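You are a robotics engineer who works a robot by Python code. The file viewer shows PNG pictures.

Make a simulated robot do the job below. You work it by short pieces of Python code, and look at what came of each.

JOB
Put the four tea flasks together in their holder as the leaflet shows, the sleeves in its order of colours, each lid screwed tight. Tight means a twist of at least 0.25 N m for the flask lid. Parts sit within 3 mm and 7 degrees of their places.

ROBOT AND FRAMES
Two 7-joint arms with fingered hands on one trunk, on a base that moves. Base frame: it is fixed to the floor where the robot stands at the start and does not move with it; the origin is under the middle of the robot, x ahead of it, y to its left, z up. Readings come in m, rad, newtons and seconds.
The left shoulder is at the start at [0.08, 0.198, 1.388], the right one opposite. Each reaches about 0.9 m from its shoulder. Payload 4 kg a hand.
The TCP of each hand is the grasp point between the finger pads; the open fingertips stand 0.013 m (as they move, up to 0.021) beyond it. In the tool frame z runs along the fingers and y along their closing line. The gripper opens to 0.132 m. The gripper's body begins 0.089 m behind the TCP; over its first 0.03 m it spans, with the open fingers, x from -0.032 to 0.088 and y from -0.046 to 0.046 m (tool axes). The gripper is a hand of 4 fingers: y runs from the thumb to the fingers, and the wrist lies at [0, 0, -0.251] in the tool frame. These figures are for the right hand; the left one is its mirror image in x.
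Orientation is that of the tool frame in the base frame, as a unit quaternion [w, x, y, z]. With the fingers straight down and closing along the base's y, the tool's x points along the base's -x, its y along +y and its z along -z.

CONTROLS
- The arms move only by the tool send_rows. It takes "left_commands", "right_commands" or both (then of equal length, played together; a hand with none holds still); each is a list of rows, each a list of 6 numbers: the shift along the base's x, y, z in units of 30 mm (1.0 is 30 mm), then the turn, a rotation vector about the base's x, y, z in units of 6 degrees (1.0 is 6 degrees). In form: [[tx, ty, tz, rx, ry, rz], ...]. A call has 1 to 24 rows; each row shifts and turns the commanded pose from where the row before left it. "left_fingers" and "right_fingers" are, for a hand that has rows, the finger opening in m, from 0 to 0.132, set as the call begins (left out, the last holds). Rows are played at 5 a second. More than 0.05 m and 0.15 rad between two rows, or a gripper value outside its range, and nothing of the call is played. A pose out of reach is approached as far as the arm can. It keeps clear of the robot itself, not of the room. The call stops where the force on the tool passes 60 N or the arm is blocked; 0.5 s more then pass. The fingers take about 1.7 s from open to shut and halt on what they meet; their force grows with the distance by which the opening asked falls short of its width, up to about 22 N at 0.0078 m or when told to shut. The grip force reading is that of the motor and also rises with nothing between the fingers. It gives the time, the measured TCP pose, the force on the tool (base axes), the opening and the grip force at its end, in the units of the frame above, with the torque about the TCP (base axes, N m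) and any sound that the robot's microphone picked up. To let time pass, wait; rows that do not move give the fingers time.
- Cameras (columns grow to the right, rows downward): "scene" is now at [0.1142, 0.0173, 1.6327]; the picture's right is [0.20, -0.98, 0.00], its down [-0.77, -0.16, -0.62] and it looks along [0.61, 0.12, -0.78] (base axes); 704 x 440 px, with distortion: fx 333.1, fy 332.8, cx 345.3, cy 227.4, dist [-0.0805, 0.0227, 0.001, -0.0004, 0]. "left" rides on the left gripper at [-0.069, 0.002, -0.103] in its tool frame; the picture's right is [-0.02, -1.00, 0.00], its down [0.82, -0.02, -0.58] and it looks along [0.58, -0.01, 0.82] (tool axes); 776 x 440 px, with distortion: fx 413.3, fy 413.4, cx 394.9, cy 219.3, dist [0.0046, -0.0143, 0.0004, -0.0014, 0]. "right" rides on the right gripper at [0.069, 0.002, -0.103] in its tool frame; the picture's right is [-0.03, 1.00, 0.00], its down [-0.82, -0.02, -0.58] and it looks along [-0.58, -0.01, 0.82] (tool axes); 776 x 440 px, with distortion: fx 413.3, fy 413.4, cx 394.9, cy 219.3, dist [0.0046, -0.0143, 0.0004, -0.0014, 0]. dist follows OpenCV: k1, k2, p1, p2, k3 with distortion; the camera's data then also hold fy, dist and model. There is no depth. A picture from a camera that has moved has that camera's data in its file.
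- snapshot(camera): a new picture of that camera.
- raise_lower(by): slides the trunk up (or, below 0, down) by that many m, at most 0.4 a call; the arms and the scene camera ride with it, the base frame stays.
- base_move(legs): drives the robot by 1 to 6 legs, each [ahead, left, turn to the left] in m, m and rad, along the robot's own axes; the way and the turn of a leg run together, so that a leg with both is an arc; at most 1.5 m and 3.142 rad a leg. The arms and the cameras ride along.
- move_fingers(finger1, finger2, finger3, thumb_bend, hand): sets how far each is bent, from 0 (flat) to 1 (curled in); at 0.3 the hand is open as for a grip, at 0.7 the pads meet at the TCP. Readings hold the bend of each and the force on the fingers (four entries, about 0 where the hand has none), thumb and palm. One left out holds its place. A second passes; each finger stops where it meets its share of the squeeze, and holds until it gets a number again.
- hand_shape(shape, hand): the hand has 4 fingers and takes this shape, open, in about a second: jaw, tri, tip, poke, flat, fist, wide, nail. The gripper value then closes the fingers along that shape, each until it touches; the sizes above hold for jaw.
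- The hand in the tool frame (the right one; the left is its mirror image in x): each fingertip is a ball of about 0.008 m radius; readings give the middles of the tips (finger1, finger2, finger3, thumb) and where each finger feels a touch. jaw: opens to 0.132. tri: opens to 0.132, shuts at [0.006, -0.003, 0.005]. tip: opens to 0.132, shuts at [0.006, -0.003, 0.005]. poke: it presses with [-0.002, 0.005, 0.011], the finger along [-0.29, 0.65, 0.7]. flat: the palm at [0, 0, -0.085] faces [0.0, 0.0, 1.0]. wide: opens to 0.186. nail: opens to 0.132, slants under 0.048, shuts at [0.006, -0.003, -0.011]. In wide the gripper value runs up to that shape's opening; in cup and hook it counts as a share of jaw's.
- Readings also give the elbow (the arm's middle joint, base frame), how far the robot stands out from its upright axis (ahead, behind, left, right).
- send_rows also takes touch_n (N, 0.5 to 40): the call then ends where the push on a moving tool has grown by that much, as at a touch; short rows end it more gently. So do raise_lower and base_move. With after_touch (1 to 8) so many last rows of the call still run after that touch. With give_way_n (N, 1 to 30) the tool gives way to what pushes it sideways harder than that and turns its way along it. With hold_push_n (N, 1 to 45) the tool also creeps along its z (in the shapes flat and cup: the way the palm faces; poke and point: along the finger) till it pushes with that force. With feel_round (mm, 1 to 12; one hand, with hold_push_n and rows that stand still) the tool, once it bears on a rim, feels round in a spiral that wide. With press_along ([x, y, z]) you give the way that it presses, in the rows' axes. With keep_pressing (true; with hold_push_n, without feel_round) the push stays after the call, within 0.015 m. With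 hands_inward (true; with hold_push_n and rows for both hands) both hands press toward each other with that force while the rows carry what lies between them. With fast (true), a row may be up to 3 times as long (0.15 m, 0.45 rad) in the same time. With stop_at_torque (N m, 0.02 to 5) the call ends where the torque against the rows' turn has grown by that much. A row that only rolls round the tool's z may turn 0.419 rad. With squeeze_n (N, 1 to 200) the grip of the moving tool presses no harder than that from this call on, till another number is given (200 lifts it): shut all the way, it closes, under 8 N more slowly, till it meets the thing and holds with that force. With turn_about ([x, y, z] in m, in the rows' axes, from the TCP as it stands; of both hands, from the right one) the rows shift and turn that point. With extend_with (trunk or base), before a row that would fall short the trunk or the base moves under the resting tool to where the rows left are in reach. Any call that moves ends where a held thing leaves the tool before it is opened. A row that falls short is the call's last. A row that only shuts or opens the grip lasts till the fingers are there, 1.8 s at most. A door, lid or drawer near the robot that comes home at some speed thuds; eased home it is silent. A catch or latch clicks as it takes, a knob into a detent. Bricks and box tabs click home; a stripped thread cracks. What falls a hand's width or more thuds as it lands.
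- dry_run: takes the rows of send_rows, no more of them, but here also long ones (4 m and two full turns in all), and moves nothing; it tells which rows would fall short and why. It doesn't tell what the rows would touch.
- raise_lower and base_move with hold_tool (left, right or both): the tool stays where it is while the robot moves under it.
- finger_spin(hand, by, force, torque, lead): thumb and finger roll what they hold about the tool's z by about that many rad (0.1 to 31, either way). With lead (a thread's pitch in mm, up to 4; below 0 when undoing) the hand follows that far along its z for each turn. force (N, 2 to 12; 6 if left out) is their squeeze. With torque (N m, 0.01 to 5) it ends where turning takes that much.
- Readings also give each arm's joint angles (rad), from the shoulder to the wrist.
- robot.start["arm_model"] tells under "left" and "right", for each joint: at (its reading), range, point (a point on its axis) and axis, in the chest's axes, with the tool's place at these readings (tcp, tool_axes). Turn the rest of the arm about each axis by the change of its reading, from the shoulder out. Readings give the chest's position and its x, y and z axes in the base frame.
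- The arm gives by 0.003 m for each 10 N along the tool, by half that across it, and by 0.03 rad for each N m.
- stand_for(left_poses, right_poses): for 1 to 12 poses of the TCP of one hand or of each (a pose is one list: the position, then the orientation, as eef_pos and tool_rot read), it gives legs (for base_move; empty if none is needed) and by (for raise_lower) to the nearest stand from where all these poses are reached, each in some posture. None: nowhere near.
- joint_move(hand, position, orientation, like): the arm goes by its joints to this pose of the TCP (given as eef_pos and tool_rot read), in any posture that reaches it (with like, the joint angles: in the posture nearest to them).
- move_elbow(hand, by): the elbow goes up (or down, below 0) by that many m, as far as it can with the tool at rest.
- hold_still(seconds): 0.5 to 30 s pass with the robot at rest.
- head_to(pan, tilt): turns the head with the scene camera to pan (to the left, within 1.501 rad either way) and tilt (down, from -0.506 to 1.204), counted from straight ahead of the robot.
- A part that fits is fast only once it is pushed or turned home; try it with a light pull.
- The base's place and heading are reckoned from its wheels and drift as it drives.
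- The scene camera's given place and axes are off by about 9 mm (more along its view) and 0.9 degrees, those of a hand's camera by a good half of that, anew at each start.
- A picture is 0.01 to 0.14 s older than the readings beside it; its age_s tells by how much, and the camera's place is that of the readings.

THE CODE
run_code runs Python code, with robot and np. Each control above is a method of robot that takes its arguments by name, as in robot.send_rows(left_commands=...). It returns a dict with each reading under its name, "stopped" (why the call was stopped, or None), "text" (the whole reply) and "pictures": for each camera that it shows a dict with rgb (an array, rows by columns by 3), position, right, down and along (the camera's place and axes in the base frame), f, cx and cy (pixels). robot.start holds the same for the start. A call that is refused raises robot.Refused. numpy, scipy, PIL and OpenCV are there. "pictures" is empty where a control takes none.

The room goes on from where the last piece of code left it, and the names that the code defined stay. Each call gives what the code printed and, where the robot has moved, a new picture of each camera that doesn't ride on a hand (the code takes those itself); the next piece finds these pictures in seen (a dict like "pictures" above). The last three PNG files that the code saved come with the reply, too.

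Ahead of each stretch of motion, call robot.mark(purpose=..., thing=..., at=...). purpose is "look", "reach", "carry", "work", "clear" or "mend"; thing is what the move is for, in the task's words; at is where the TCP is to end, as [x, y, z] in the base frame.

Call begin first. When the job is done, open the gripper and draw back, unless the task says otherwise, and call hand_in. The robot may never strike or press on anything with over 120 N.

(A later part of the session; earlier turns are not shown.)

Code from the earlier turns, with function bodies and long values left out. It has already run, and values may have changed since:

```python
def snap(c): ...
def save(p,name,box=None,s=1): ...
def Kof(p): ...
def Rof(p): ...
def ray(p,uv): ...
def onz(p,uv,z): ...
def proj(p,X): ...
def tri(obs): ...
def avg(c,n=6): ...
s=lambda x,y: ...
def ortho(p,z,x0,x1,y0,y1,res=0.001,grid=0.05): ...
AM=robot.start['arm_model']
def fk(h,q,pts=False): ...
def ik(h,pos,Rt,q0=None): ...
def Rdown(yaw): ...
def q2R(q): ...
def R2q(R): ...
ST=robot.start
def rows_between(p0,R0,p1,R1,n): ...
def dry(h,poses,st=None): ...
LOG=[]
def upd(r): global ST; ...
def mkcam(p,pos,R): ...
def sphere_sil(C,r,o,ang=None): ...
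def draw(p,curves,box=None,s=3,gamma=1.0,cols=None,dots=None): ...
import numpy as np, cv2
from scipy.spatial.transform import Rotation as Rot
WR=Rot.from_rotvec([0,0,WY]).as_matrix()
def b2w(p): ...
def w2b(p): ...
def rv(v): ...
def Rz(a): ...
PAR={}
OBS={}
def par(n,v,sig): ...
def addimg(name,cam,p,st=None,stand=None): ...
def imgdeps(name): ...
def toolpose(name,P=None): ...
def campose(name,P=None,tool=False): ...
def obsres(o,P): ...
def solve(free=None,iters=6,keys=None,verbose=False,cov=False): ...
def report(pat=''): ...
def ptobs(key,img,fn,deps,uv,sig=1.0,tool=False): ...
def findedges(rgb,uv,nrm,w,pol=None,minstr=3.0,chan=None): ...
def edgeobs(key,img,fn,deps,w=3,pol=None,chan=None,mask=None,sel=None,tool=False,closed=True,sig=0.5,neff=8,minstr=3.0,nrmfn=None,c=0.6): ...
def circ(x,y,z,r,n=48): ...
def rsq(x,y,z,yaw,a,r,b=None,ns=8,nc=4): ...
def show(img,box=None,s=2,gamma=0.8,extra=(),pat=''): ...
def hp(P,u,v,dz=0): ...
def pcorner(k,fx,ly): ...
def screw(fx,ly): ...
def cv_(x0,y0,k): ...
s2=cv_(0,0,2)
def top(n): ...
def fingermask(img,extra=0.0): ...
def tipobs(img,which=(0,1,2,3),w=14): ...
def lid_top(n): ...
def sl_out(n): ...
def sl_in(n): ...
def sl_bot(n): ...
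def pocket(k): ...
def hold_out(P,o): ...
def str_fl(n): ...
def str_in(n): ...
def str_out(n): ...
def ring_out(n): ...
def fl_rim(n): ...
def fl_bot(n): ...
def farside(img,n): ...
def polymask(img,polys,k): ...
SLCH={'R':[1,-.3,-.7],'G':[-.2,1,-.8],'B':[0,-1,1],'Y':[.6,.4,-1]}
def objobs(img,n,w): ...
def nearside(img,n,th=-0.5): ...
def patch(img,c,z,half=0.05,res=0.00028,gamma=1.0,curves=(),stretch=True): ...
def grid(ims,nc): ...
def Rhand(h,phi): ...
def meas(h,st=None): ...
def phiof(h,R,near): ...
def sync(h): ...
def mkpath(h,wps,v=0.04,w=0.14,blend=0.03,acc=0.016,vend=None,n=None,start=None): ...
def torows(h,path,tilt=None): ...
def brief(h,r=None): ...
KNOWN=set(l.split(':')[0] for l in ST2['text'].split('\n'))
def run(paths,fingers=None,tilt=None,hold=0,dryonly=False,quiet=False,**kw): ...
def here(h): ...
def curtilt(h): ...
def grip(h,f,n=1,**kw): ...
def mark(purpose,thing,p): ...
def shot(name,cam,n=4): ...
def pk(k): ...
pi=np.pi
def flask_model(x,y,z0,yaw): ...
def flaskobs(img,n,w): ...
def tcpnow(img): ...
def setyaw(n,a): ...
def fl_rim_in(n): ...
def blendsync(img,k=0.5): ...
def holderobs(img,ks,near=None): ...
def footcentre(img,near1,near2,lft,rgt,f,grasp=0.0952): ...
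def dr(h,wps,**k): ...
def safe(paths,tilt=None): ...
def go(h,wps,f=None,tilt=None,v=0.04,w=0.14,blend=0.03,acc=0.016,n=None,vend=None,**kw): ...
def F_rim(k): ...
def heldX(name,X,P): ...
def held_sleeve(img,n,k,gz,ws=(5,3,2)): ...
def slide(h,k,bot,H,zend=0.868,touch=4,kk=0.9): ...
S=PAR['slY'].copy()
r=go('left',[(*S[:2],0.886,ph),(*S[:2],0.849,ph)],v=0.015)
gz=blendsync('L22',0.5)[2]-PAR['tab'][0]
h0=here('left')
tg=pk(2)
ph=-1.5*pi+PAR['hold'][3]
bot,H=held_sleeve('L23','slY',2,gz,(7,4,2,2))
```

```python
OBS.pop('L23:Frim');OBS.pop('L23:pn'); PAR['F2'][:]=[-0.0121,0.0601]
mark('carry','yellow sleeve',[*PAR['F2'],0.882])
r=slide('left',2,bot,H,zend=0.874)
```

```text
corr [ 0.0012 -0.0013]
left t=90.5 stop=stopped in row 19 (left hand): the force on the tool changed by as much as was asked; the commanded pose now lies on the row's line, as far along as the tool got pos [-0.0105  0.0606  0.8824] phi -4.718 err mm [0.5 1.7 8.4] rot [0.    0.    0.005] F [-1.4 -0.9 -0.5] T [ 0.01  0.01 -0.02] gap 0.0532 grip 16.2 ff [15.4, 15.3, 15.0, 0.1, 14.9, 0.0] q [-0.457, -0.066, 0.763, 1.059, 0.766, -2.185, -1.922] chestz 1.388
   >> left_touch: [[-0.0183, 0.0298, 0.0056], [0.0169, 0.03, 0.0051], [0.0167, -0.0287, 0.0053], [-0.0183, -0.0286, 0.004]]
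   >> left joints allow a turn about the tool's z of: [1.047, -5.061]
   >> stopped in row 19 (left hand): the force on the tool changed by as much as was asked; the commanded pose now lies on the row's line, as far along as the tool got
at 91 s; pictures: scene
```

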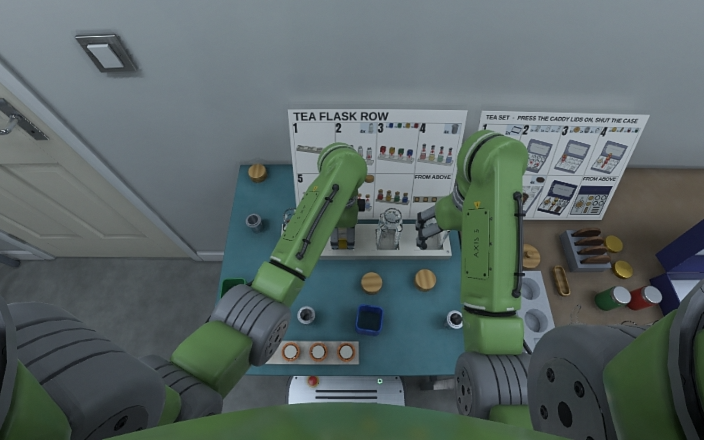

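```python
mark('clear','yellow sleeve',here('left'))
grip('left',0.083)
G=PAR['slG'].copy(); Bl=PAR['slB'].copy(); h0=here('left'); sync('right'); r0=here('right')
pl=mkpath('left',[(*h0[:2],0.995,h0[3]),(-0.10,0.20,0.985,-4.69),(G[0]+0.005,G[1]-0.01,0.925,G[2]-1.5*pi),(*G[:2],0.895,G[2]-1.5*pi)],blend=[0.03,0.05,0.02])
pr=mkpath('right',[(Bl[0]+0.008,Bl[1]-0.008,0.945,pi+Bl[2]),(*Bl[:2],0.895,pi+Bl[2])],blend=0.04,n=len(pl))
safe({'left':pl,'right':pr})
mark('reach','blue sleeve',[*Bl[:2],0.895])
run({'left':pl,'right':pr},{'right':0.083})
shot('L24','left'); shot('R24','right'); shot('S24','scene')
def slobs(img,n,w):
    objobs(img,n,w); edgeobs(n+'b',img,sl_bot(n),[n,'sldim','tab'],w,pol=-1,chan=SLCH[n[2]],sel=nearside(img,n,-0.7),minstr=1.5,sig=0.7)
for w in (3,2):
    slobs('L24','slG',w); slobs('R24','slB',w)
    for n in ['str2','lid2']: objobs('L24',n,w)
    for n in ['lid3','lid4','str4']: objobs('R24',n,w)
    sd=solve(iters=2)
report('L24');report('R24'); print(PAR['slG'],PAR['slB'],PAR['n_L24'],PAR['n_R24'])
save(show('L24',None,2,0.8),'l.png'); save(show('R24',None,2,0.8),'r.png')
```

```text
left t=91.9 stop=None pos [-0.0106  0.061   0.8824] phi -4.717 err mm [-0.2  0.4  0. ] rot [0.    0.    0.001] F [-0.5 -0.4 -0.3] T [-0.02 -0.    0.03] gap 0.0807 grip 0.1 ff [0.1, 0.1, 0.1, 0.0, 0.0, 0.1] q [-0.457, -0.068, 0.761, 1.059, 0.766, -2.183, -1.922] chestz 1.3881
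   >> left_mean force: [-0.26, -0.4, 0.11]
   >> right_mean force: [-0.05, -0.16, 0.12]
   >> left joints allow a turn about the tool's z of: [1.047, -5.061]
left t=95.2 stop=stopped in row 13 (right hand): the arm was blocked; the commanded pose is now the measured one pos [-0.1434  0.2924  0.9367] phi -4.682 err mm [ 12.9 -30.6  41.7] rot [-0.001 -0.004 -0.01 ] F [-0.1 -0.4 -0.4] T [-0.02  0.02  0.  ] gap 0.0808 grip 0.1 ff [0.0, 0.0, 0.0, 0.0, 0.0, 0.0] q [0.162, -0.712, 0.929, 1.763, 1.068, -2.604, -2.206] chestz 1.3847
   >> left joints allow a turn about the tool's z of: [0.873, 0.0]
   >> right joints allow a turn about the tool's z of: [1.92, -4.538]
   >> the left upper arm leant on something, up to 36 N
   >> stops so far: 1
   >> stopped in row 13 (right hand): the arm was blocked; the commanded pose is now the measured one
right t=95.2 stop=stopped in row 13 (right hand): the arm was blocked; the commanded pose is now the measured one pos [-0.2168 -0.0046  0.9178] phi 2.993 err mm [ 5.2 -3.4 22.8] rot [-0.002  0.004 -0.002] F [-0.4  0.4 -0.5] T [-0.    0.03  0.  ] gap 0.0821 grip 0.1 ff [0.0, 0.0, 0.1, 0.1, 0.0, 0.0] q [-0.651, -0.803, 0.888, 1.824, 2.185, 2.463, 1.412] chestz 1.3847
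   >> left joints allow a turn about the tool's z of: [0.873, 0.0]
   >> right joints allow a turn about the tool's z of: [1.92, -4.538]
   >> the left upper arm leant on something, up to 36 N
   >> stops so far: 1
   >> stopped in row 13 (right hand): the arm was blocked; the commanded pose is now the measured one
L24:slGo n=25 med=0.10 rms=0.24 | L24:slGi n=28 med=-0.14 rms=0.21 | L24:str2f n=48 med=-0.03 rms=0.13 | L24:str2i n=48 med=0.16 rms=0.18 | L24:lid2 n=24 med=-0.04 rms=0.39 | 
R24:slBo n=26 med=0.11 rms=0.22 | R24:slBi n=48 med=-0.21 rms=0.34 | R24:slBb n=12 med=0.17 rms=0.31 | R24:lid3 n=48 med=0.02 rms=0.41 | R24:str4f n=23 med=0.06 rms=0.16 | R24:str4i n=20 med=-0.09 rms=0.11 | 
[-0.1562  0.3231  0.0412] [-0.222  -0.001  -0.1485] [-0.0005  0.0002  0.0004 -0.0001  0.0001  0.0001] [ 0.0004 -0.0007  0.0004 -0.0004 -0.0001  0.0002]
at 95 s; pictures: scene, l.png, r.png
```

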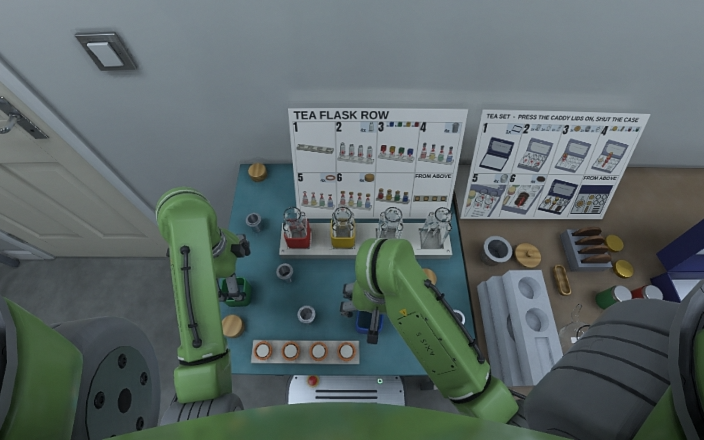

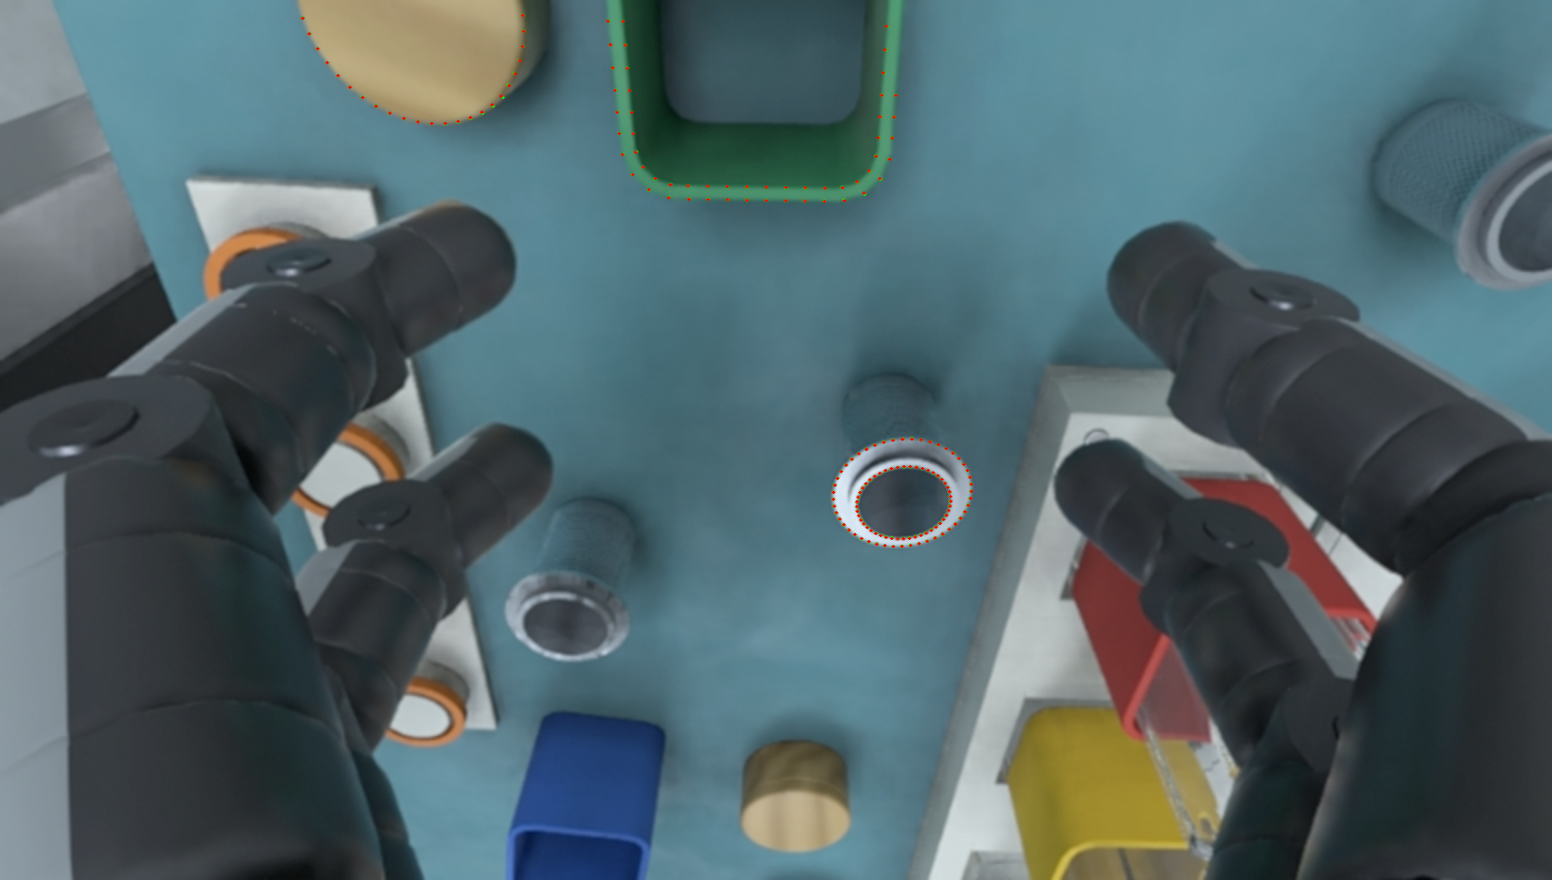

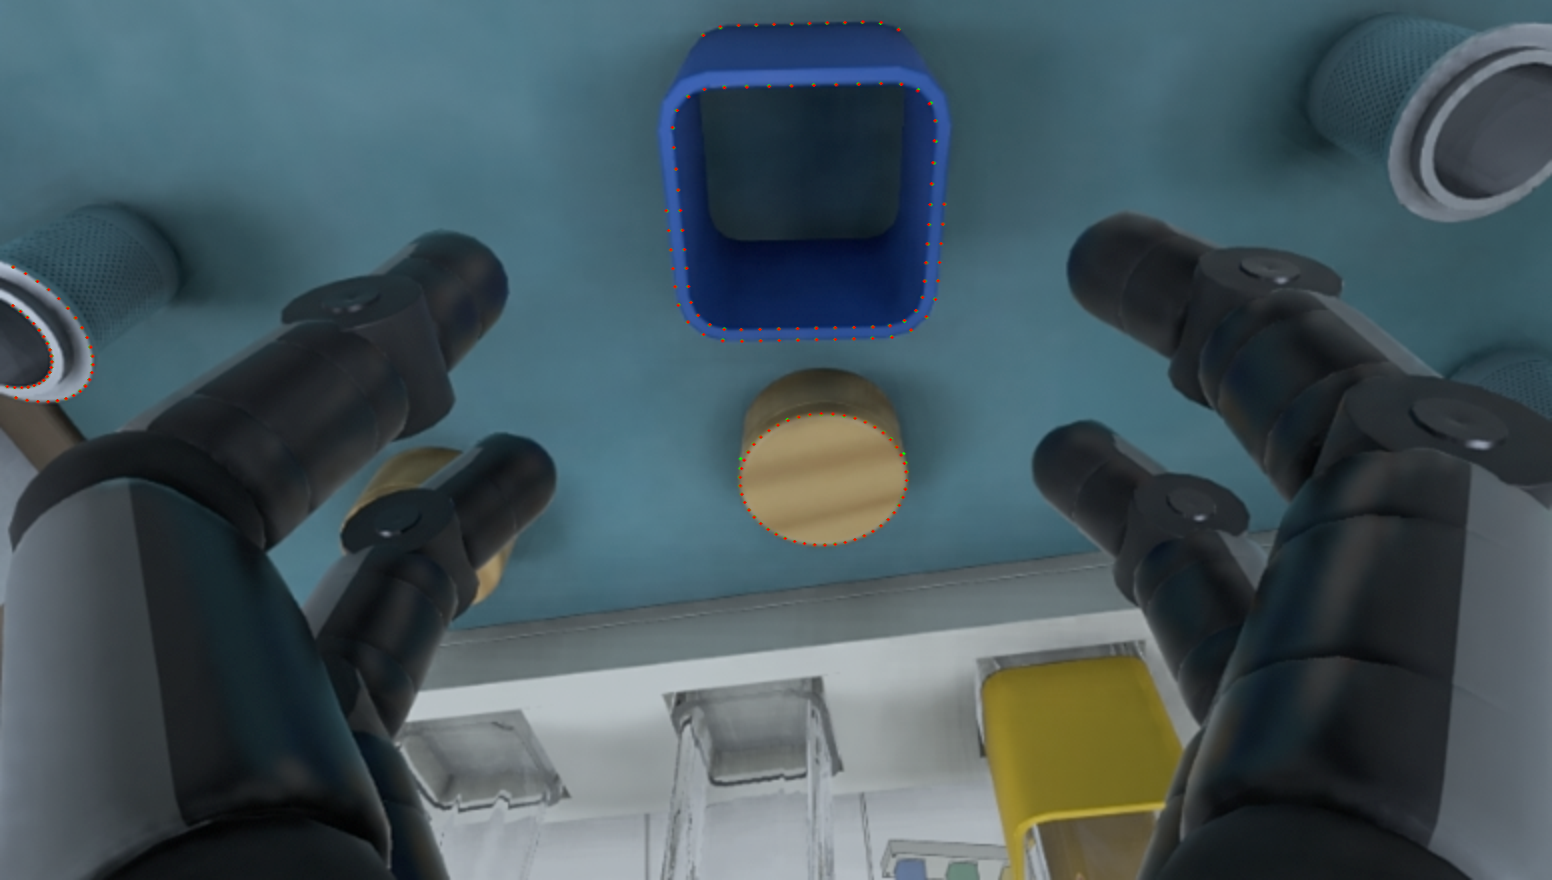

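```python
print(ST['text'])
def chest(st=None):
    st=st or ST; return b2w(st['chest position']), WR.T@np.array(st['chest axes'])
def jac(h,q):
    p,R,P=fk(h,q,True); m=AM[h]; J=np.zeros((6,7)); Rc=np.eye(3)
    for i in range(7):
        a=np.array(m['axis'][i]);a=a/np.linalg.norm(a); aw=Rc@a; J[:3,i]=np.cross(aw,p-P[i]);J[3:,i]=aw
        Rc=Rc@rv(a*(q[i]-m['at'][i]))
    return p,R,J
def follow(h,q,poses,wt=np.ones(7)):
    q=np.array(q,float); out=[]; rg=np.array(AM[h]['range'])
    for pos,Rt in poses:
        for it in range(4):
            p,R,J=jac(h,q); e=np.r_[pos-p,Rot.from_matrix(Rt@R.T).as_rotvec()]; W=np.diag(wt.copy())
            dq=W@J.T@np.linalg.solve(J@W@J.T+1e-6*np.eye(6),e)
            hit=(q+dq<rg[:,0]+.02)|(q+dq>rg[:,1]-.02)
            if hit.any():
                W=np.diag(wt*np.where(hit,1e-4,1)); dq=W@J.T@np.linalg.solve(J@W@J.T+1e-6*np.eye(6),e)
            q=np.clip(q+np.clip(dq,-.3,.3),rg[:,0],rg[:,1])
        out.append(q.copy())
    return np.array(out)
from scipy.spatial.transform import Slerp
for h in ['left','right']:
    prev=None
    for st in LOG:
        q=np.array(st[h+'_joint angles'])
        if prev is not None and np.abs(q-prev).max()>0.15:
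            p0,R0_=fk(h,prev);p1,R1_=fk(h,q); sl=Slerp([0,1],Rot.from_matrix([R0_,R1_]))
            Q=follow(h,prev,[(p0+(p1-p0)*u,sl(u).as_matrix()) for u in np.linspace(0,1,8)[1:]])
            print(h,st['t'],'from',prev[1:4],'real',q[1:4],'pred',np.round(Q[-1][1:4],3),'j1',q[0],'j3pt',np.round(fk(h,q,True)[2][2],3))
        prev=q
```

```text
t: 95.2
left_eef_pos: [0.7453, 0.3666, 0.9367]
left_tool_rot: [0.001, -0.66, 0.752, -0.002]
left_contact_force: [-0.2, -0.4, -0.4]
left_wrist_torque: [-0.02, 0.02, 0.0]
left_finger_gap: 0.0808
left_grip_force: 0.1
left_shape: jaw
left_bend: [0.45, 0.45, 0.45, 0.46]
left_finger forces: [0.0, 0.0, 0.0, 0.0, 0.0, 0.0]
left_fingertips: [[-0.0175, 0.0501, 0.005], [0.018, 0.0494, 0.0056], [0.0184, -0.0489, 0.0047], [-0.0183, -0.049, 0.0052]]
left_joint angles: [0.162, -0.712, 0.929, 1.763, 1.068, -2.604, -2.206]
left_elbow: [0.4461, 0.3672, 1.1027]
right_eef_pos: [0.6253, 0.0852, 0.9178]
right_tool_rot: [-0.002, 0.154, 0.988, -0.001]
right_contact_force: [-0.3, 0.5, -0.5]
right_wrist_torque: [0.0, 0.03, 0.0]
right_finger_gap: 0.0821
right_grip_force: 0.1
right_shape: jaw
right_bend: [0.45, 0.45, 0.45, 0.45]
right_finger forces: [0.0, 0.0, 0.1, 0.1, 0.0, 0.0]
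right_fingertips: [[0.018, 0.049, 0.0049], [-0.0185, 0.0485, 0.0053], [-0.0181, -0.0494, 0.005], [0.0181, -0.0494, 0.0052]]
right_joint angles: [-0.651, -0.803, 0.888, 1.824, 2.185, 2.463, 1.412]
right_elbow: [0.3612, -0.0586, 1.1014]
left joints allow a turn about the tool's z of: [0.873, 0.0]
right joints allow a turn about the tool's z of: [1.92, -4.538]
the left upper arm leant on something, up to 36 N
trunk travel left (down, up): [-0.793, 0.047]
robot x, y, heading: [0.3756, 0.185, -0.161]
stands out: [0.408, 0.275, 0.334, 0.353]
chest position: [0.3762, 0.1844, 1.3847]
chest axes: [[0.9869, -0.1613, -0.0006], [0.1613, 0.9869, -0.0001], [0.0006, 0.0, 1.0]]
head pan, tilt: [0.0, 1.1]
stops so far: 1
stopped in row 13 (right hand): the arm was blocked; the commanded pose is now the measured one
left 32.7 from [-0.532  1.494  1.025] real [-0.7    1.408  1.335] pred [-0.719  1.438  1.312] j1 0.239 j3pt [-0.027  0.171 -0.128]
left 35.5 from [-0.7    1.408  1.335] real [0.379 0.49  1.068] pred [0.427 0.377 1.156] j1 0.136 j3pt [ 0.14   0.206 -0.156]
left 37.1 from [0.379 0.49  1.068] real [0.408 0.297 1.042] pred [0.418 0.274 1.059] j1 0.143 j3pt [ 0.144  0.207 -0.154]
left 43.5 from [0.408 0.297 1.044] real [-0.049  0.531  1.513] pred [-0.044  0.521  1.52 ] j1 -0.195 j3pt [ 0.07   0.199 -0.167]
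left 45.8 from [-0.049  0.531  1.513] real [-0.019  0.419  1.527] pred [-0.013  0.407  1.535] j1 -0.19 j3pt [ 0.075  0.198 -0.168]
left 49.6 from [-0.019  0.417  1.527] real [-0.827  0.846  2.035] pred [-0.829  0.849  2.033] j1 -0.082 j3pt [-0.045  0.207 -0.114]
left 51.0 from [-0.827  0.846  2.035] real [-0.672  0.511  2.046] pred [-0.613  0.414  2.105] j1 -0.105 j3pt [-0.026  0.208 -0.131]
left 55.9 from [-0.674  0.511  2.047] real [-0.133  0.972  0.981] pred [-0.011  0.684  1.229] j1 -0.463 j3pt [ 0.058  0.207 -0.166]
left 62.6 from [-0.11   0.892  0.979] real [-0.489  1.051  1.234] pred [-0.472  1.018  1.262] j1 0.154 j3pt [ 0.     0.185 -0.148]
left 63.8 from [-0.489  1.051  1.234] real [-0.422  0.901  1.196] pred [-0.419  0.895  1.201] j1 0.159 j3pt [ 0.01   0.186 -0.153]
left 68.3 from [-0.424  0.901  1.197] real [-0.375  1.325  0.997] pred [-0.358  1.287  1.033] j1 -0.192 j3pt [ 0.018  0.209 -0.156]
left 73.5 from [-0.375  1.325  0.997] real [-0.284  0.972  1.049] pred [-0.273  0.946  1.073] j1 -0.188 j3pt [ 0.032  0.206 -0.161]
left 78.8 from [-0.288  0.972  1.052] real [0.574 0.264 0.819] pred [0.533 0.382 0.715] j1 -0.021 j3pt [ 0.17   0.195 -0.141]
left 80.0 from [0.574 0.264 0.819] real [0.637 0.136 0.731] pred [0.639 0.13  0.735] j1 -0.021 j3pt [ 0.178  0.195 -0.135]
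left 85.2 from [0.634 0.138 0.735] real [-0.159  1.133  0.998] pred [-0.094  0.982  1.134] j1 -0.461 j3pt [ 0.055  0.209 -0.166]
left 90.5 from [-0.159  1.133  0.998] real [-0.066  0.763  1.059] pred [-0.056  0.739  1.08 ] j1 -0.457 j3pt [ 0.068  0.202 -0.167]
left 95.2 from [-0.068  0.761  1.059] real [-0.712  0.929  1.763] pred [-0.779  1.03   1.694] j1 0.162 j3pt [-0.03   0.179 -0.127]
right 8.4 from [-0.859  1.662  1.258] real [-0.668  1.326  1.328] pred [-0.538  1.111  1.493] j1 -0.759 j3pt [ 0.003 -0.27  -0.132]
right 9.8 from [-0.668  1.326  1.328] real [-0.511  0.951  1.381] pred [-0.518  0.964  1.371] j1 -0.754 j3pt [ 0.019 -0.254 -0.146]
right 14.1 from [-0.511  0.951  1.382] real [-0.298  1.049  1.114] pred [-0.303  1.061  1.104] j1 -0.227 j3pt [ 0.03  -0.209 -0.16 ]
right 20.3 from [-0.258  0.942  1.119] real [-1.127  1.175  1.88 ] pred [-1.072  1.108  1.921] j1 -0.178 j3pt [-0.071 -0.225 -0.072]
right 21.7 from [-1.127  1.175  1.88 ] real [-0.962  0.878  1.864] pred [-0.968  0.887  1.858] j1 -0.192 j3pt [-0.057 -0.224 -0.096]
right 26.8 from [-0.962  0.876  1.864] real [-0.291  0.986  1.211] pred [-0.294  0.991  1.207] j1 0.063 j3pt [ 0.03  -0.195 -0.161]
right 32.7 from [-0.278  0.894  1.236] real [-0.764  1.44   1.319] pred [-0.717  1.367  1.376] j1 0.028 j3pt [-0.038 -0.195 -0.121]
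right 95.2 from [-0.747  1.41   1.349] real [-0.803  0.888  1.824] pred [-0.749  0.805  1.878] j1 -0.651 j3pt [-0.018 -0.271 -0.117]
at 95 s; pictures: none, as the robot has not moved
```

```python
mark('mend','green sleeve',meas('left')[0])
r=upd(robot.base_move(legs=[[-0.12,0,0]],hold_tool='both')); brief('left');brief('right')
assert not r['stopped']
r=upd(robot.raise_lower(by=-0.05,hold_tool='both')); brief('left');brief('right')
print(r['robot x, y, heading'],r['chest axes'],r['chest position'])
par('s_3',np.zeros(3),np.array([.004,.003,.004])); STAND='3'
shot('L25','left'); shot('R25','right'); shot('S25','scene')
save(show('L25',None,2,0.8,[sl_in('slG')(PAR,None),str_fl('str2')(PAR,None),lid_top('lid2')(PAR,None)]),'l.png'); save(show('R25',None,2,0.8,[sl_in('slB')(PAR,None),lid_top('lid3')(PAR,None)]),'r.png')
```

```text
left t=98.5 stop=None pos [-0.1466  0.2934  0.9359] phi -4.680 err mm [-3.2  1.  -0.8] rot [0.001 0.002 0.001] F [-0.1 -0.3  0.4] T [ 0.01  0.01 -0.02] gap 0.0808 grip 0.0 ff [0.0, 0.0, 0.0, 0.0, 0.0, 0.0] q [0.112, -0.284, 0.895, 1.351, 1.033, -2.562, -2.189] chestz 1.3838
   >> stops so far: 1
right t=98.5 stop=None pos [-0.2196 -0.0046  0.9173] phi 2.995 err mm [-2.8  0.  -0.5] rot [0.    0.    0.002] F [-0.5  0.6 -0.5] T [ 0.01  0.   -0.04] gap 0.0821 grip 0.0 ff [0.1, 0.0, 0.0, 0.0, 0.0, 0.0] q [-0.431, -0.463, 0.93, 1.452, 2.168, 2.485, 1.175] chestz 1.3838
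   >> stops so far: 1
left t=100.7 stop=None pos [-0.1474  0.2925  0.9369] phi -4.680 err mm [-4.   0.1  0.2] rot [0.001 0.002 0.001] F [ 0.5  0.4 -0.8] T [ 0.   -0.01  0.02] gap 0.0808 grip 0.0 ff [0.0, 0.0, 0.1, 0.1, 0.0, 0.1] q [0.112, -0.279, 0.918, 1.367, 1.121, -2.667, -2.101] chestz 1.37
   >> right hand out of reach, approached as far as the arm can: row 1
   >> stops so far: 1
right t=100.7 stop=None pos [-0.2202 -0.0056  0.9195] phi 2.995 err mm [-3.4 -1.   1.7] rot [0.    0.    0.002] F [-0.  -1.  -0.5] T [-0.    0.02 -0.04] gap 0.0821 grip 0.0 ff [0.1, 0.1, 0.0, 0.0, 0.0, 0.0] q [-0.431, -0.454, 0.941, 1.484, 2.084, 2.592, 1.089] chestz 1.37
   >> right hand out of reach, approached as far as the arm can: row 1
   >> stops so far: 1
[0.2522, 0.2038, -0.158] [[0.9871, -0.1604, -0.0015], [0.1604, 0.9871, -0.0004], [0.0016, 0.0001, 1.0]] [0.2569, 0.2046, 1.37]
at 101 s; pictures: scene, l.png, r.png
```

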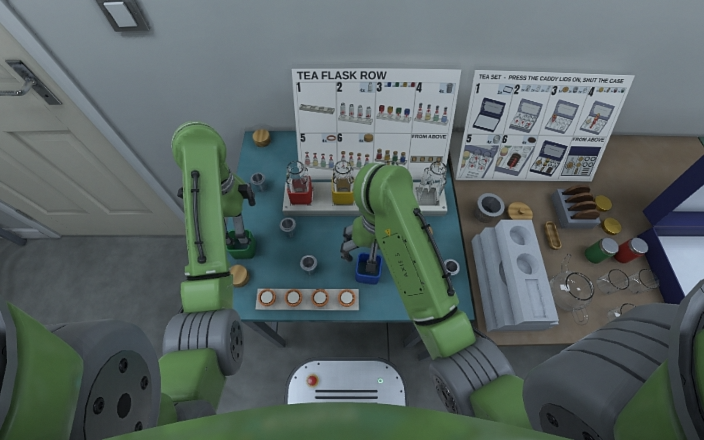

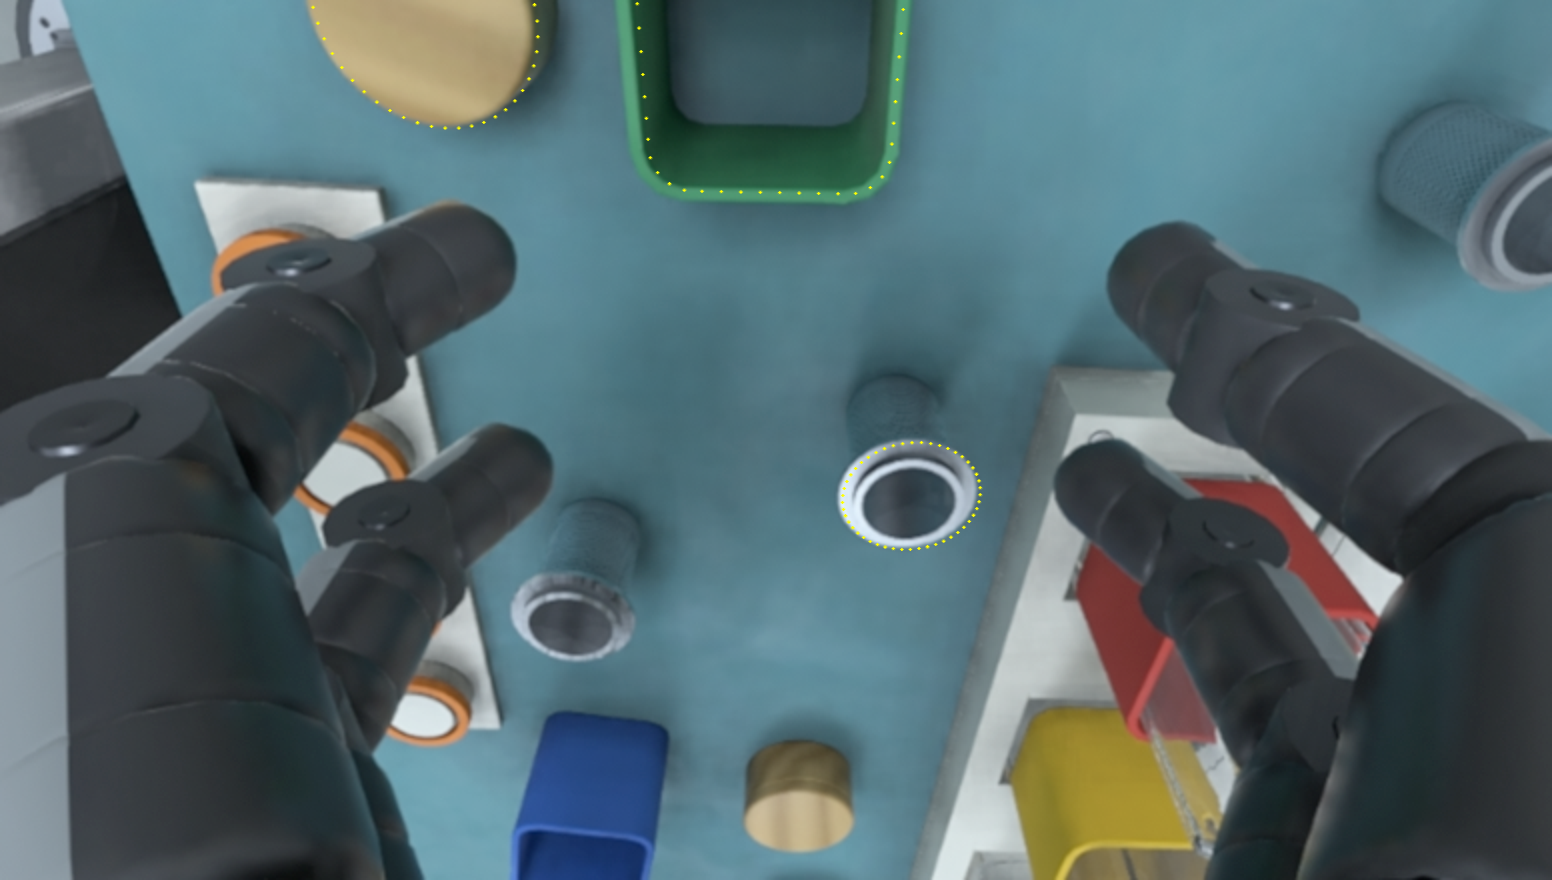

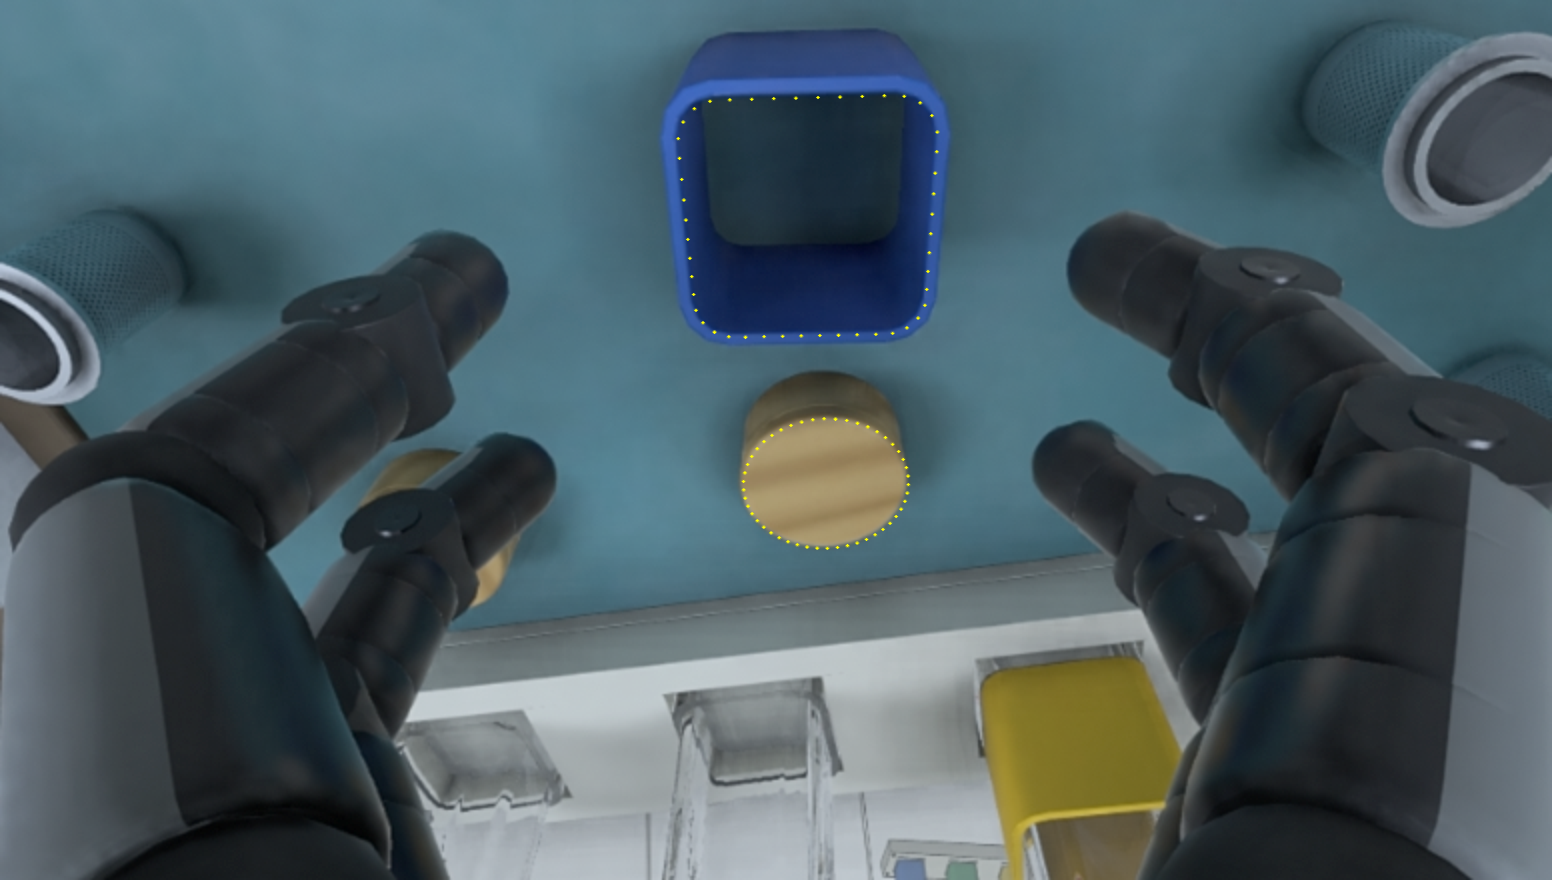

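```python
def meas(h,st=None):
    st=st or ST; t=b2w(st[h+'_eef_pos']);R=WR.T@q2R(st[h+'_tool_rot'])
    if STAND:
        s=PAR['s_'+STAND]; Q=Rz(s[2]); c=np.array([-0.6,0.05,0]); t=Q@(t-c)+c+[s[0],s[1],0]; R=Q@R
    return t,R
for w in (4,2):
    objobs('L25','slG',w); slobs('R25','slB',w)
    for n in ['str2','lid2','str3','lid3']: objobs('L25',n,w)
    for n in ['lid3','str4','str3']: objobs('R25',n,w)
    for n in 'lid1 str1 str2 str3 ring1 ring2 ring3 ring4'.split(): objobs('S25',n,w*0.5)
    sd=solve(iters=2)
report('25:'); print(PAR['s_3'],sd['s_3'])
def posture(h,path,tilt=None):
    c,Rc=chest(); q=np.array(ST[h+'_joint angles']); p0,R0_=fk(h,q); pm,Rm=meas(h); off=p0-Rc.T@(pm-c)
    E=np.zeros(3) if tilt is None else np.array(tilt)
    Q=follow(h,q,[(Rc.T@(x[:3]-c)+off,Rc.T@rv(E*(k+1)/len(path))@Rhand(h,x[3])) for k,x in enumerate(path)])
    P=np.array([fk(h,x,True)[2] for x in Q])
    # margin of the upper arm from the trunk: ahead of x=0.0 or outside |y|=0.2
    m=np.maximum(np.minimum(P[:,2,0],P[:,3,0]-0.02)-0.0,np.minimum(np.abs(P[:,2,1]),np.abs(P[:,3,1]))-0.197)
    return Q,m.min()
_safe=safe
def safe(paths,tilt=None):
    _safe(paths,tilt)
    for h,p in paths.items():
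        Q,m=posture(h,p,(tilt or {}).get(h))
        if m<0: raise RuntimeError('near trunk %s %.3f %s'%(h,m,Q[-1]))
KNOWN.add('stops so far')
blendsync('R25',1.0); blendsync('L25',1.0)
Bl=PAR['slB'].copy(); ph=pi+Bl[2]
mark('reach','blue sleeve',[*Bl[:2],0.849])
go('right',[(*Bl[:2],0.895,ph),(*Bl[:2],0.849,ph)],v=0.02)
grip('right',0.0,squeeze_n=16)
shot('R26','right'); gz=blendsync('R26',0.5)[2]-PAR['tab'][0]; print(gz)
h0=here('right'); tg=pk(4); ph=pi+PAR['hold'][3]
mark('carry','blue sleeve',[*tg[:2],0.99])
go('right',[(*h0[:2],0.93,h0[3]),(-0.11,-0.11,1.03,ph),(*tg[:2],1.03,ph),(*tg[:2],0.99,ph)],v=0.04,blend=[0.05,0.05,0.015])
shot('R27','right')
bot,H=held_sleeve('R27','slB',4,gz,(7,4,2,2))
save(show('R27',(200,0,600,310),3.6,0.8),'r.png')
```

```text
L25:slGo n=26 med=0.11 rms=0.21 | L25:slGi n=28 med=-0.06 rms=0.17 | R25:slBo n=26 med=0.11 rms=0.23 | R25:slBi n=48 med=-0.18 rms=0.29 | R25:slBb n=12 med=0.12 rms=0.27 | L25:str2f n=48 med=-0.06 rms=0.11 | L25:str2i n=48 med=0.11 rms=0.14 | L25:lid2 n=24 med=-0.04 rms=0.33 | L25:str3f n=29 med=-0.24 rms=1.09 | L25:str3i n=33 med=0.09 rms=0.16 | L25:lid3 n=48 med=-0.04 rms=0.16 | R25:lid3 n=48 med=-0.00 rms=0.38 | R25:str4f n=25 med=0.12 rms=0.15 | R25:str4i n=22 med=-0.03 rms=0.09 | R25:str3f n=34 med=0.14 rms=0.55 | R25:str3i n=36 med=-0.23 rms=0.28 | S25:lid1 n=48 med=0.04 rms=0.17 | S25:str1f n=48 med=-0.08 rms=0.31 | S25:str2f n=48 med=0.02 rms=0.14 | S25:str3f n=48 med=0.07 rms=0.14 | S25:ring1 n=48 med=-0.15 rms=0.17 | S25:ring2 n=48 med=-0.07 rms=0.13 | S25:ring3 n=48 med=-0.07 rms=0.13 | S25:ring4 n=48 med=-0.06 rms=0.11 | 
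[ 0.001   0.0002 -0.0005] [0.0003 0.0004 0.0007]
tcp [-0.2186 -0.0049  0.9198] dev mm [-1.9 -0.3  2. ]
tcp [-0.1457  0.2929  0.9372] dev mm [-2.3  0.5  0.5]
right t=102.2 stop=None pos [-0.2215 -0.0009  0.8489] phi 2.995 err mm [ 0.5  0.1 -0.1] rot [-0.002  0.004  0.003] F [-0.3  0.9  0.6] T [-0.01  0.03 -0.01] gap 0.0821 grip 0.0 ff [0.0, 0.0, 0.0, 0.0, 0.1, 0.0] q [-0.449, -0.349, 0.648, 1.518, 2.304, 2.293, 1.328] chestz 1.37
   >> right joints allow a turn about the tool's z of: [1.745, -4.538]
right t=104.1 stop=None pos [-0.2216 -0.001   0.8488] phi 2.995 err mm [ 0.4  0.  -0.2] rot [-0.002  0.004  0.003] F [-0.2 -0.4 -0.4] T [0.01 0.   0.01] gap 0.0537 grip 15.4 ff [13.8, 13.7, 13.6, 0.0, 13.9, 0.0] q [-0.449, -0.351, 0.648, 1.52, 2.306, 2.293, 1.328] chestz 1.37
   >> left_mean force: [0.2, 0.12, -0.13]
   >> right_mean force: [0.08, 0.0, 0.19]
   >> right_touch: [[0.0176, 0.0292, 0.0053], [-0.0181, 0.0288, 0.0041], [-0.0176, -0.0299, 0.0048], [0.0185, -0.0297, 0.0049]]
   >> right joints allow a turn about the tool's z of: [1.745, -4.538]
tcp [-0.2219 -0.0004  0.849 ] dev mm [0.1 0.6 0. ]
0.04803933529851945
Traceback (most recent call last):
  File "code46", line 37, in <module>
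    go('right',[(*h0[:2],0.93,h0[3]),(-0.11,-0.11,1.03,ph),(*tg[:2],1.03,ph),(*tg[:2],0.99,ph)],v=0.04,blend=[0.05,0.05,0.015])
    ~~^^^^^^^^^^^^^^^^^^^^^^^^^^^^^^^^^^^^^^^^^^^^^^^^^^^^^^^^^^^^^^^^^^^^^^^^^^^^^^^^^^^^^^^^^^^^^^^^^^^^^^^^^^^^^^^^^^^^^^^^^
  File "code29", line 8, in go
    p={h:mkpath(h,wps,v,w,blend,acc,vend,n)}; safe(p,{h:tilt})
                                              ~~~~^^^^^^^^^^^^
  File "code46", line 27, in safe
    if m<0: raise RuntimeError('near trunk %s %.3f %s'%(h,m,Q[-1]))
            ^^^^^^^^^^^^^^^^^^^^^^^^^^^^^^^^^^^^^^^^^^^^^^^^^^^^^^^
RuntimeError: near trunk right -0.007 [ 0.1842 -0.0554  1.1422  0.887   2.0713  2.6061  0.6405]
at 104 s; pictures: scene
```

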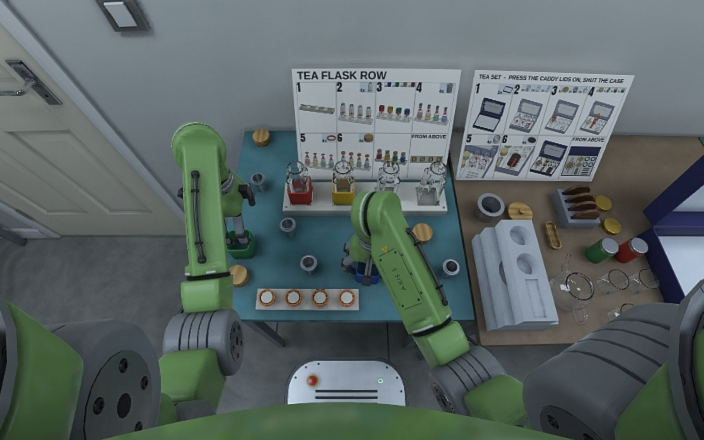

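```python
def chest(st=None):
    st=st or ST; return b2w(st['chest position']), WR.T@np.array(st['chest axes']).T
wps=[(*h0[:2],0.93,h0[3]),(-0.11,-0.11,1.03,ph),(*tg[:2],1.03,ph),(*tg[:2],0.99,ph)]
Q,m=posture('right',mkpath('right',wps,blend=[0.05,0.05,0.015])); print(m,Q[-1])
go('right',wps,v=0.04,blend=[0.05,0.05,0.015])
shot('R27','right')
bot,H=held_sleeve('R27','slB',4,gz,(7,4,2,2))
save(show('R27',(200,0,600,310),3.6,0.8),'r.png')
```

```text
0.008344305018306214 [0.0499 0.2535 0.8694 0.8146 2.1437 2.5174 0.5244]
right t=107.1 stop=None pos [-0.0125 -0.1715  0.9892] phi 3.138 err mm [ 0.1 -1.7 -0.8] rot [ 0.002  0.    -0.002] F [-0.4 -0.5 -0.4] T [-0.03 -0.01 -0.02] gap 0.0539 grip 15.7 ff [13.8, 13.6, 13.6, 0.0, 13.9, 0.0] q [0.054, 0.209, 0.99, 0.686, 2.227, 2.41, 0.604] chestz 1.3731
   >> right_touch: [[0.0179, 0.0292, 0.0048], [-0.0187, 0.0288, 0.0048], [-0.0182, -0.0295, 0.0049], [0.0178, -0.0308, 0.0047]]
   >> right joints allow a turn about the tool's z of: [2.793, -3.84]
held [-0.0133 -0.1714  0.9947  0.0092  0.0021 -0.0028] sd [0.0002 0.0003 0.0004 0.0043 0.002  0.0017] bottom [-0.0131 -0.1712  0.941 ] flask [-0.0128 -0.1701] tcp [-0.0131 -0.171   0.989 ]
R27:hi n=24 med=0.01 rms=0.80 | R27:hi2 n=8 med=-0.04 rms=0.11 | R27:ho n=24 med=0.07 rms=0.33 | R27:hb n=8 med=0.09 rms=0.17 | R27:hbi n=7 med=0.00 rms=0.12 | R27:Frim n=27 med=-0.04 rms=0.51 | R27:pn n=8 med=0.20 rms=0.27 |
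at 107 s; pictures: scene, r.png
```

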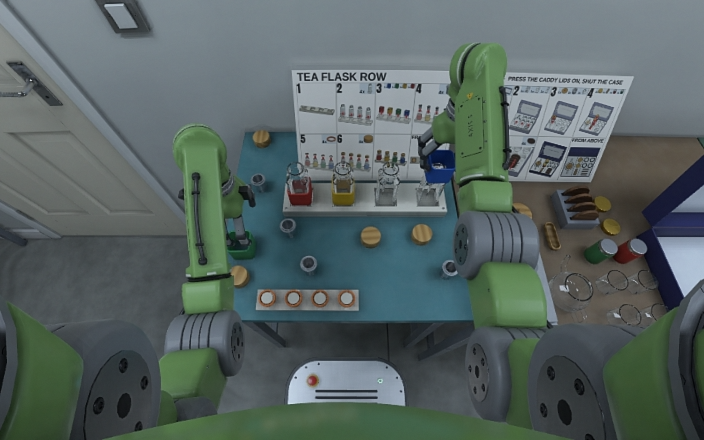

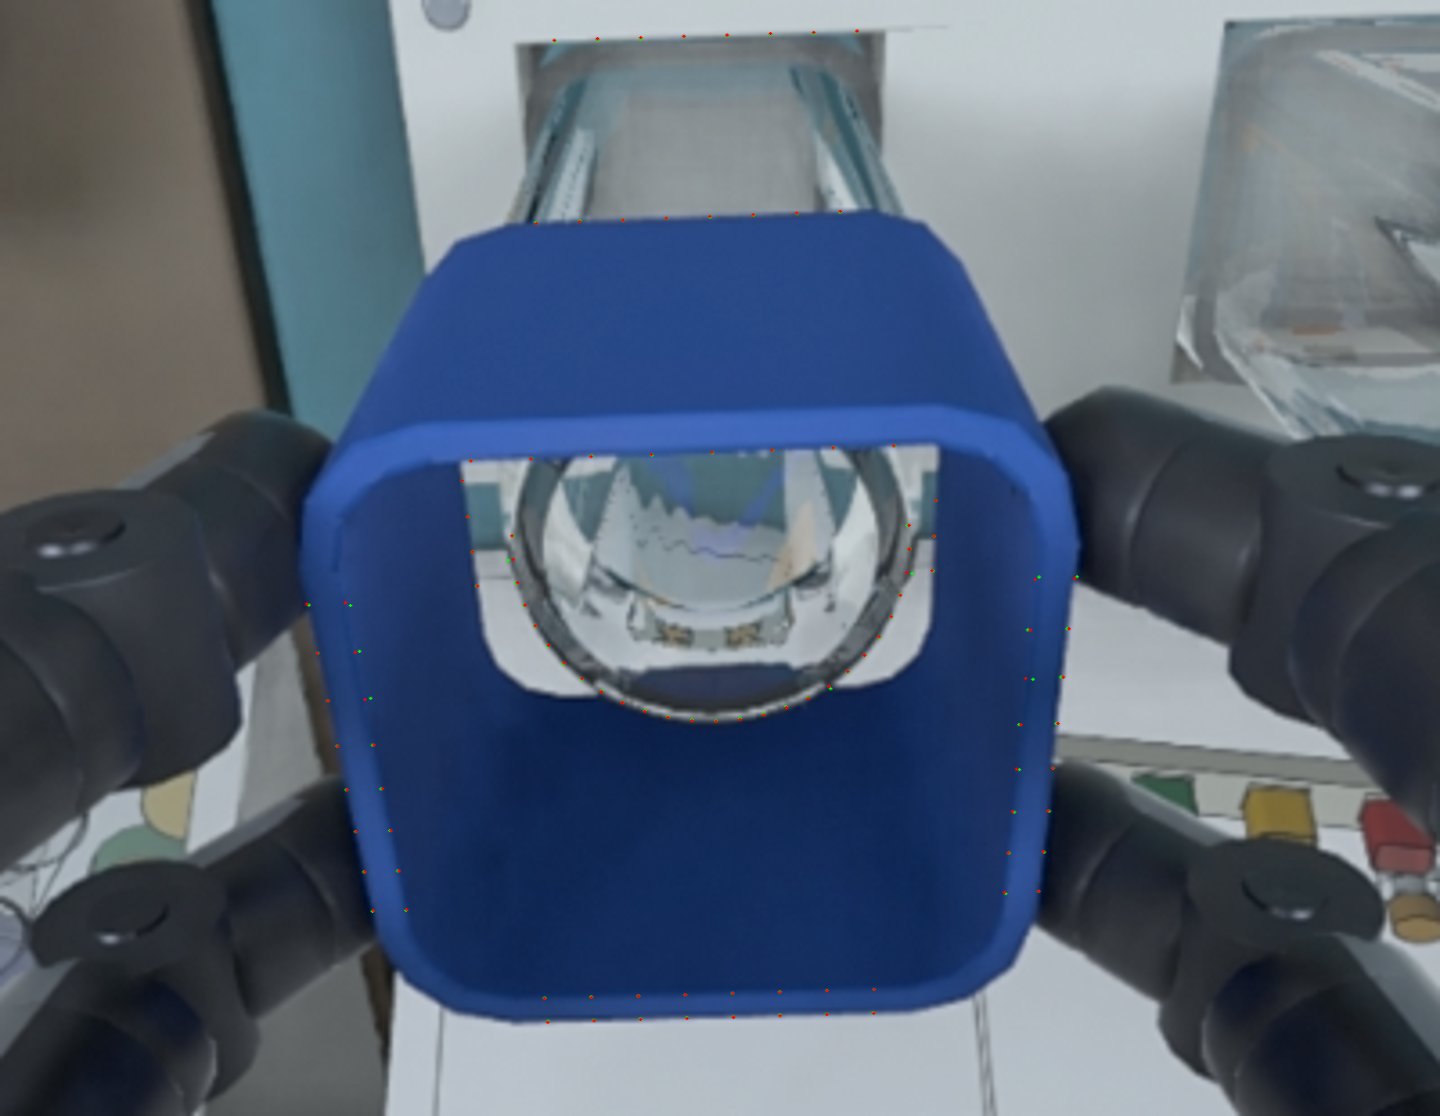

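```python
mark('carry','blue sleeve',[*PAR['F4'],0.882])
r=slide('right',4,bot,H,zend=0.874)
G=PAR['slG'].copy(); ph=G[2]-1.5*pi; P3=pk(3); p3=-1.5*pi
wg=[(*G[:2],0.895,ph),(*G[:2],0.849,ph),(*G[:2],0.94,ph),(-0.10,0.15,1.03,p3),(*P3[:2],1.03,p3),(*P3[:2],0.88,p3)]
print(dr('left',wg[:4],blend=[0.02,0,0.05])); Q,m=posture('left',mkpath('left',wg,blend=[0.02,0,0.05,0.05,0.01])); print(m,Q[-1])
```

```text
corr [0.0003 0.0011]
right t=112.2 stop=stopped in row 19 (right hand): the force on the tool changed by as much as was asked; the commanded pose now lies on the row's line, as far along as the tool got pos [-0.011  -0.1689  0.8824] phi 3.130 err mm [ 1.2 -0.2  8.4] rot [ 0.002  0.    -0.003] F [ 0.2 -0.7  0.5] T [-0.01 -0.    0.02] gap 0.0539 grip 16.6 ff [14.5, 14.5, 14.1, 0.1, 14.5, 0.0] q [0.052, 0.267, 0.661, 0.749, 2.447, 2.063, 0.836] chestz 1.373
   >> right_touch: [[0.0177, 0.0292, 0.0052], [-0.0178, 0.0295, 0.005], [-0.018, -0.0289, 0.0052], [0.018, -0.0306, 0.0053]]
   >> right joints allow a turn about the tool's z of: [2.269, -4.014]
   >> stopped in row 19 (right hand): the force on the tool changed by as much as was asked; the commanded pose now lies on the row's line, as far along as the tool got
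13 rows: every row is in reach
0.030824264877631284 [-0.5431  0.9252  0.0186  0.5172  0.5424 -1.7573 -2.0554]
at 112 s; pictures: scene
```

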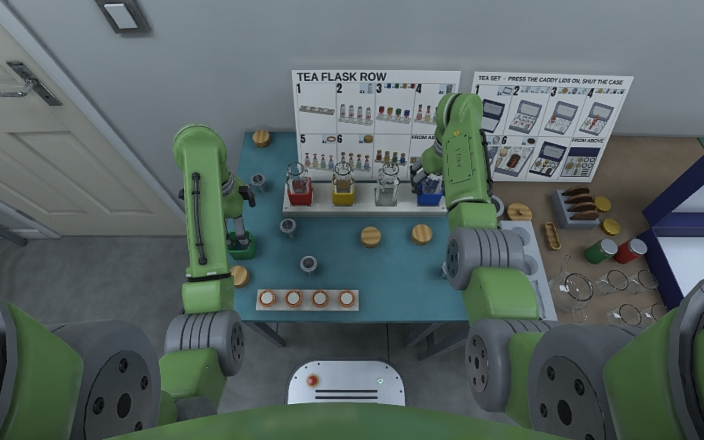

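```python
save(draw(campose('S3'),[],(430,230,600,400),6,0.8),'s.png'); save(draw(campose('R0'),[],(100,50,440,410),3,0.8),'r.png')
for z in (0.80,0.84,0.88): print(z,onz(campose('S3'),(477,290),z),onz(campose('S3'),(487,340),z),onz(campose('S3'),(502,274),z))
print(PAR['strdim'],PAR['ringdim'],PAR['liddim'],PAR['tab'])
```

```text
0.8 [-0.1424 -0.2834  0.8   ] [-0.267  -0.2872  0.8   ] [-0.0998 -0.3584  0.8   ]
0.84 [-0.1541 -0.267   0.84  ] [-0.2726 -0.2707  0.84  ] [-0.1135 -0.3384  0.84  ]
0.88 [-0.1657 -0.2506  0.88  ] [-0.2782 -0.2541  0.88  ] [-0.1273 -0.3183  0.88  ]
[0.8503 0.015  0.0138 0.8463 0.0206] [0.819  0.0214 0.015 ] [0.8255 0.0256] [0.801]
at 112 s; pictures: s.png, r.png
```

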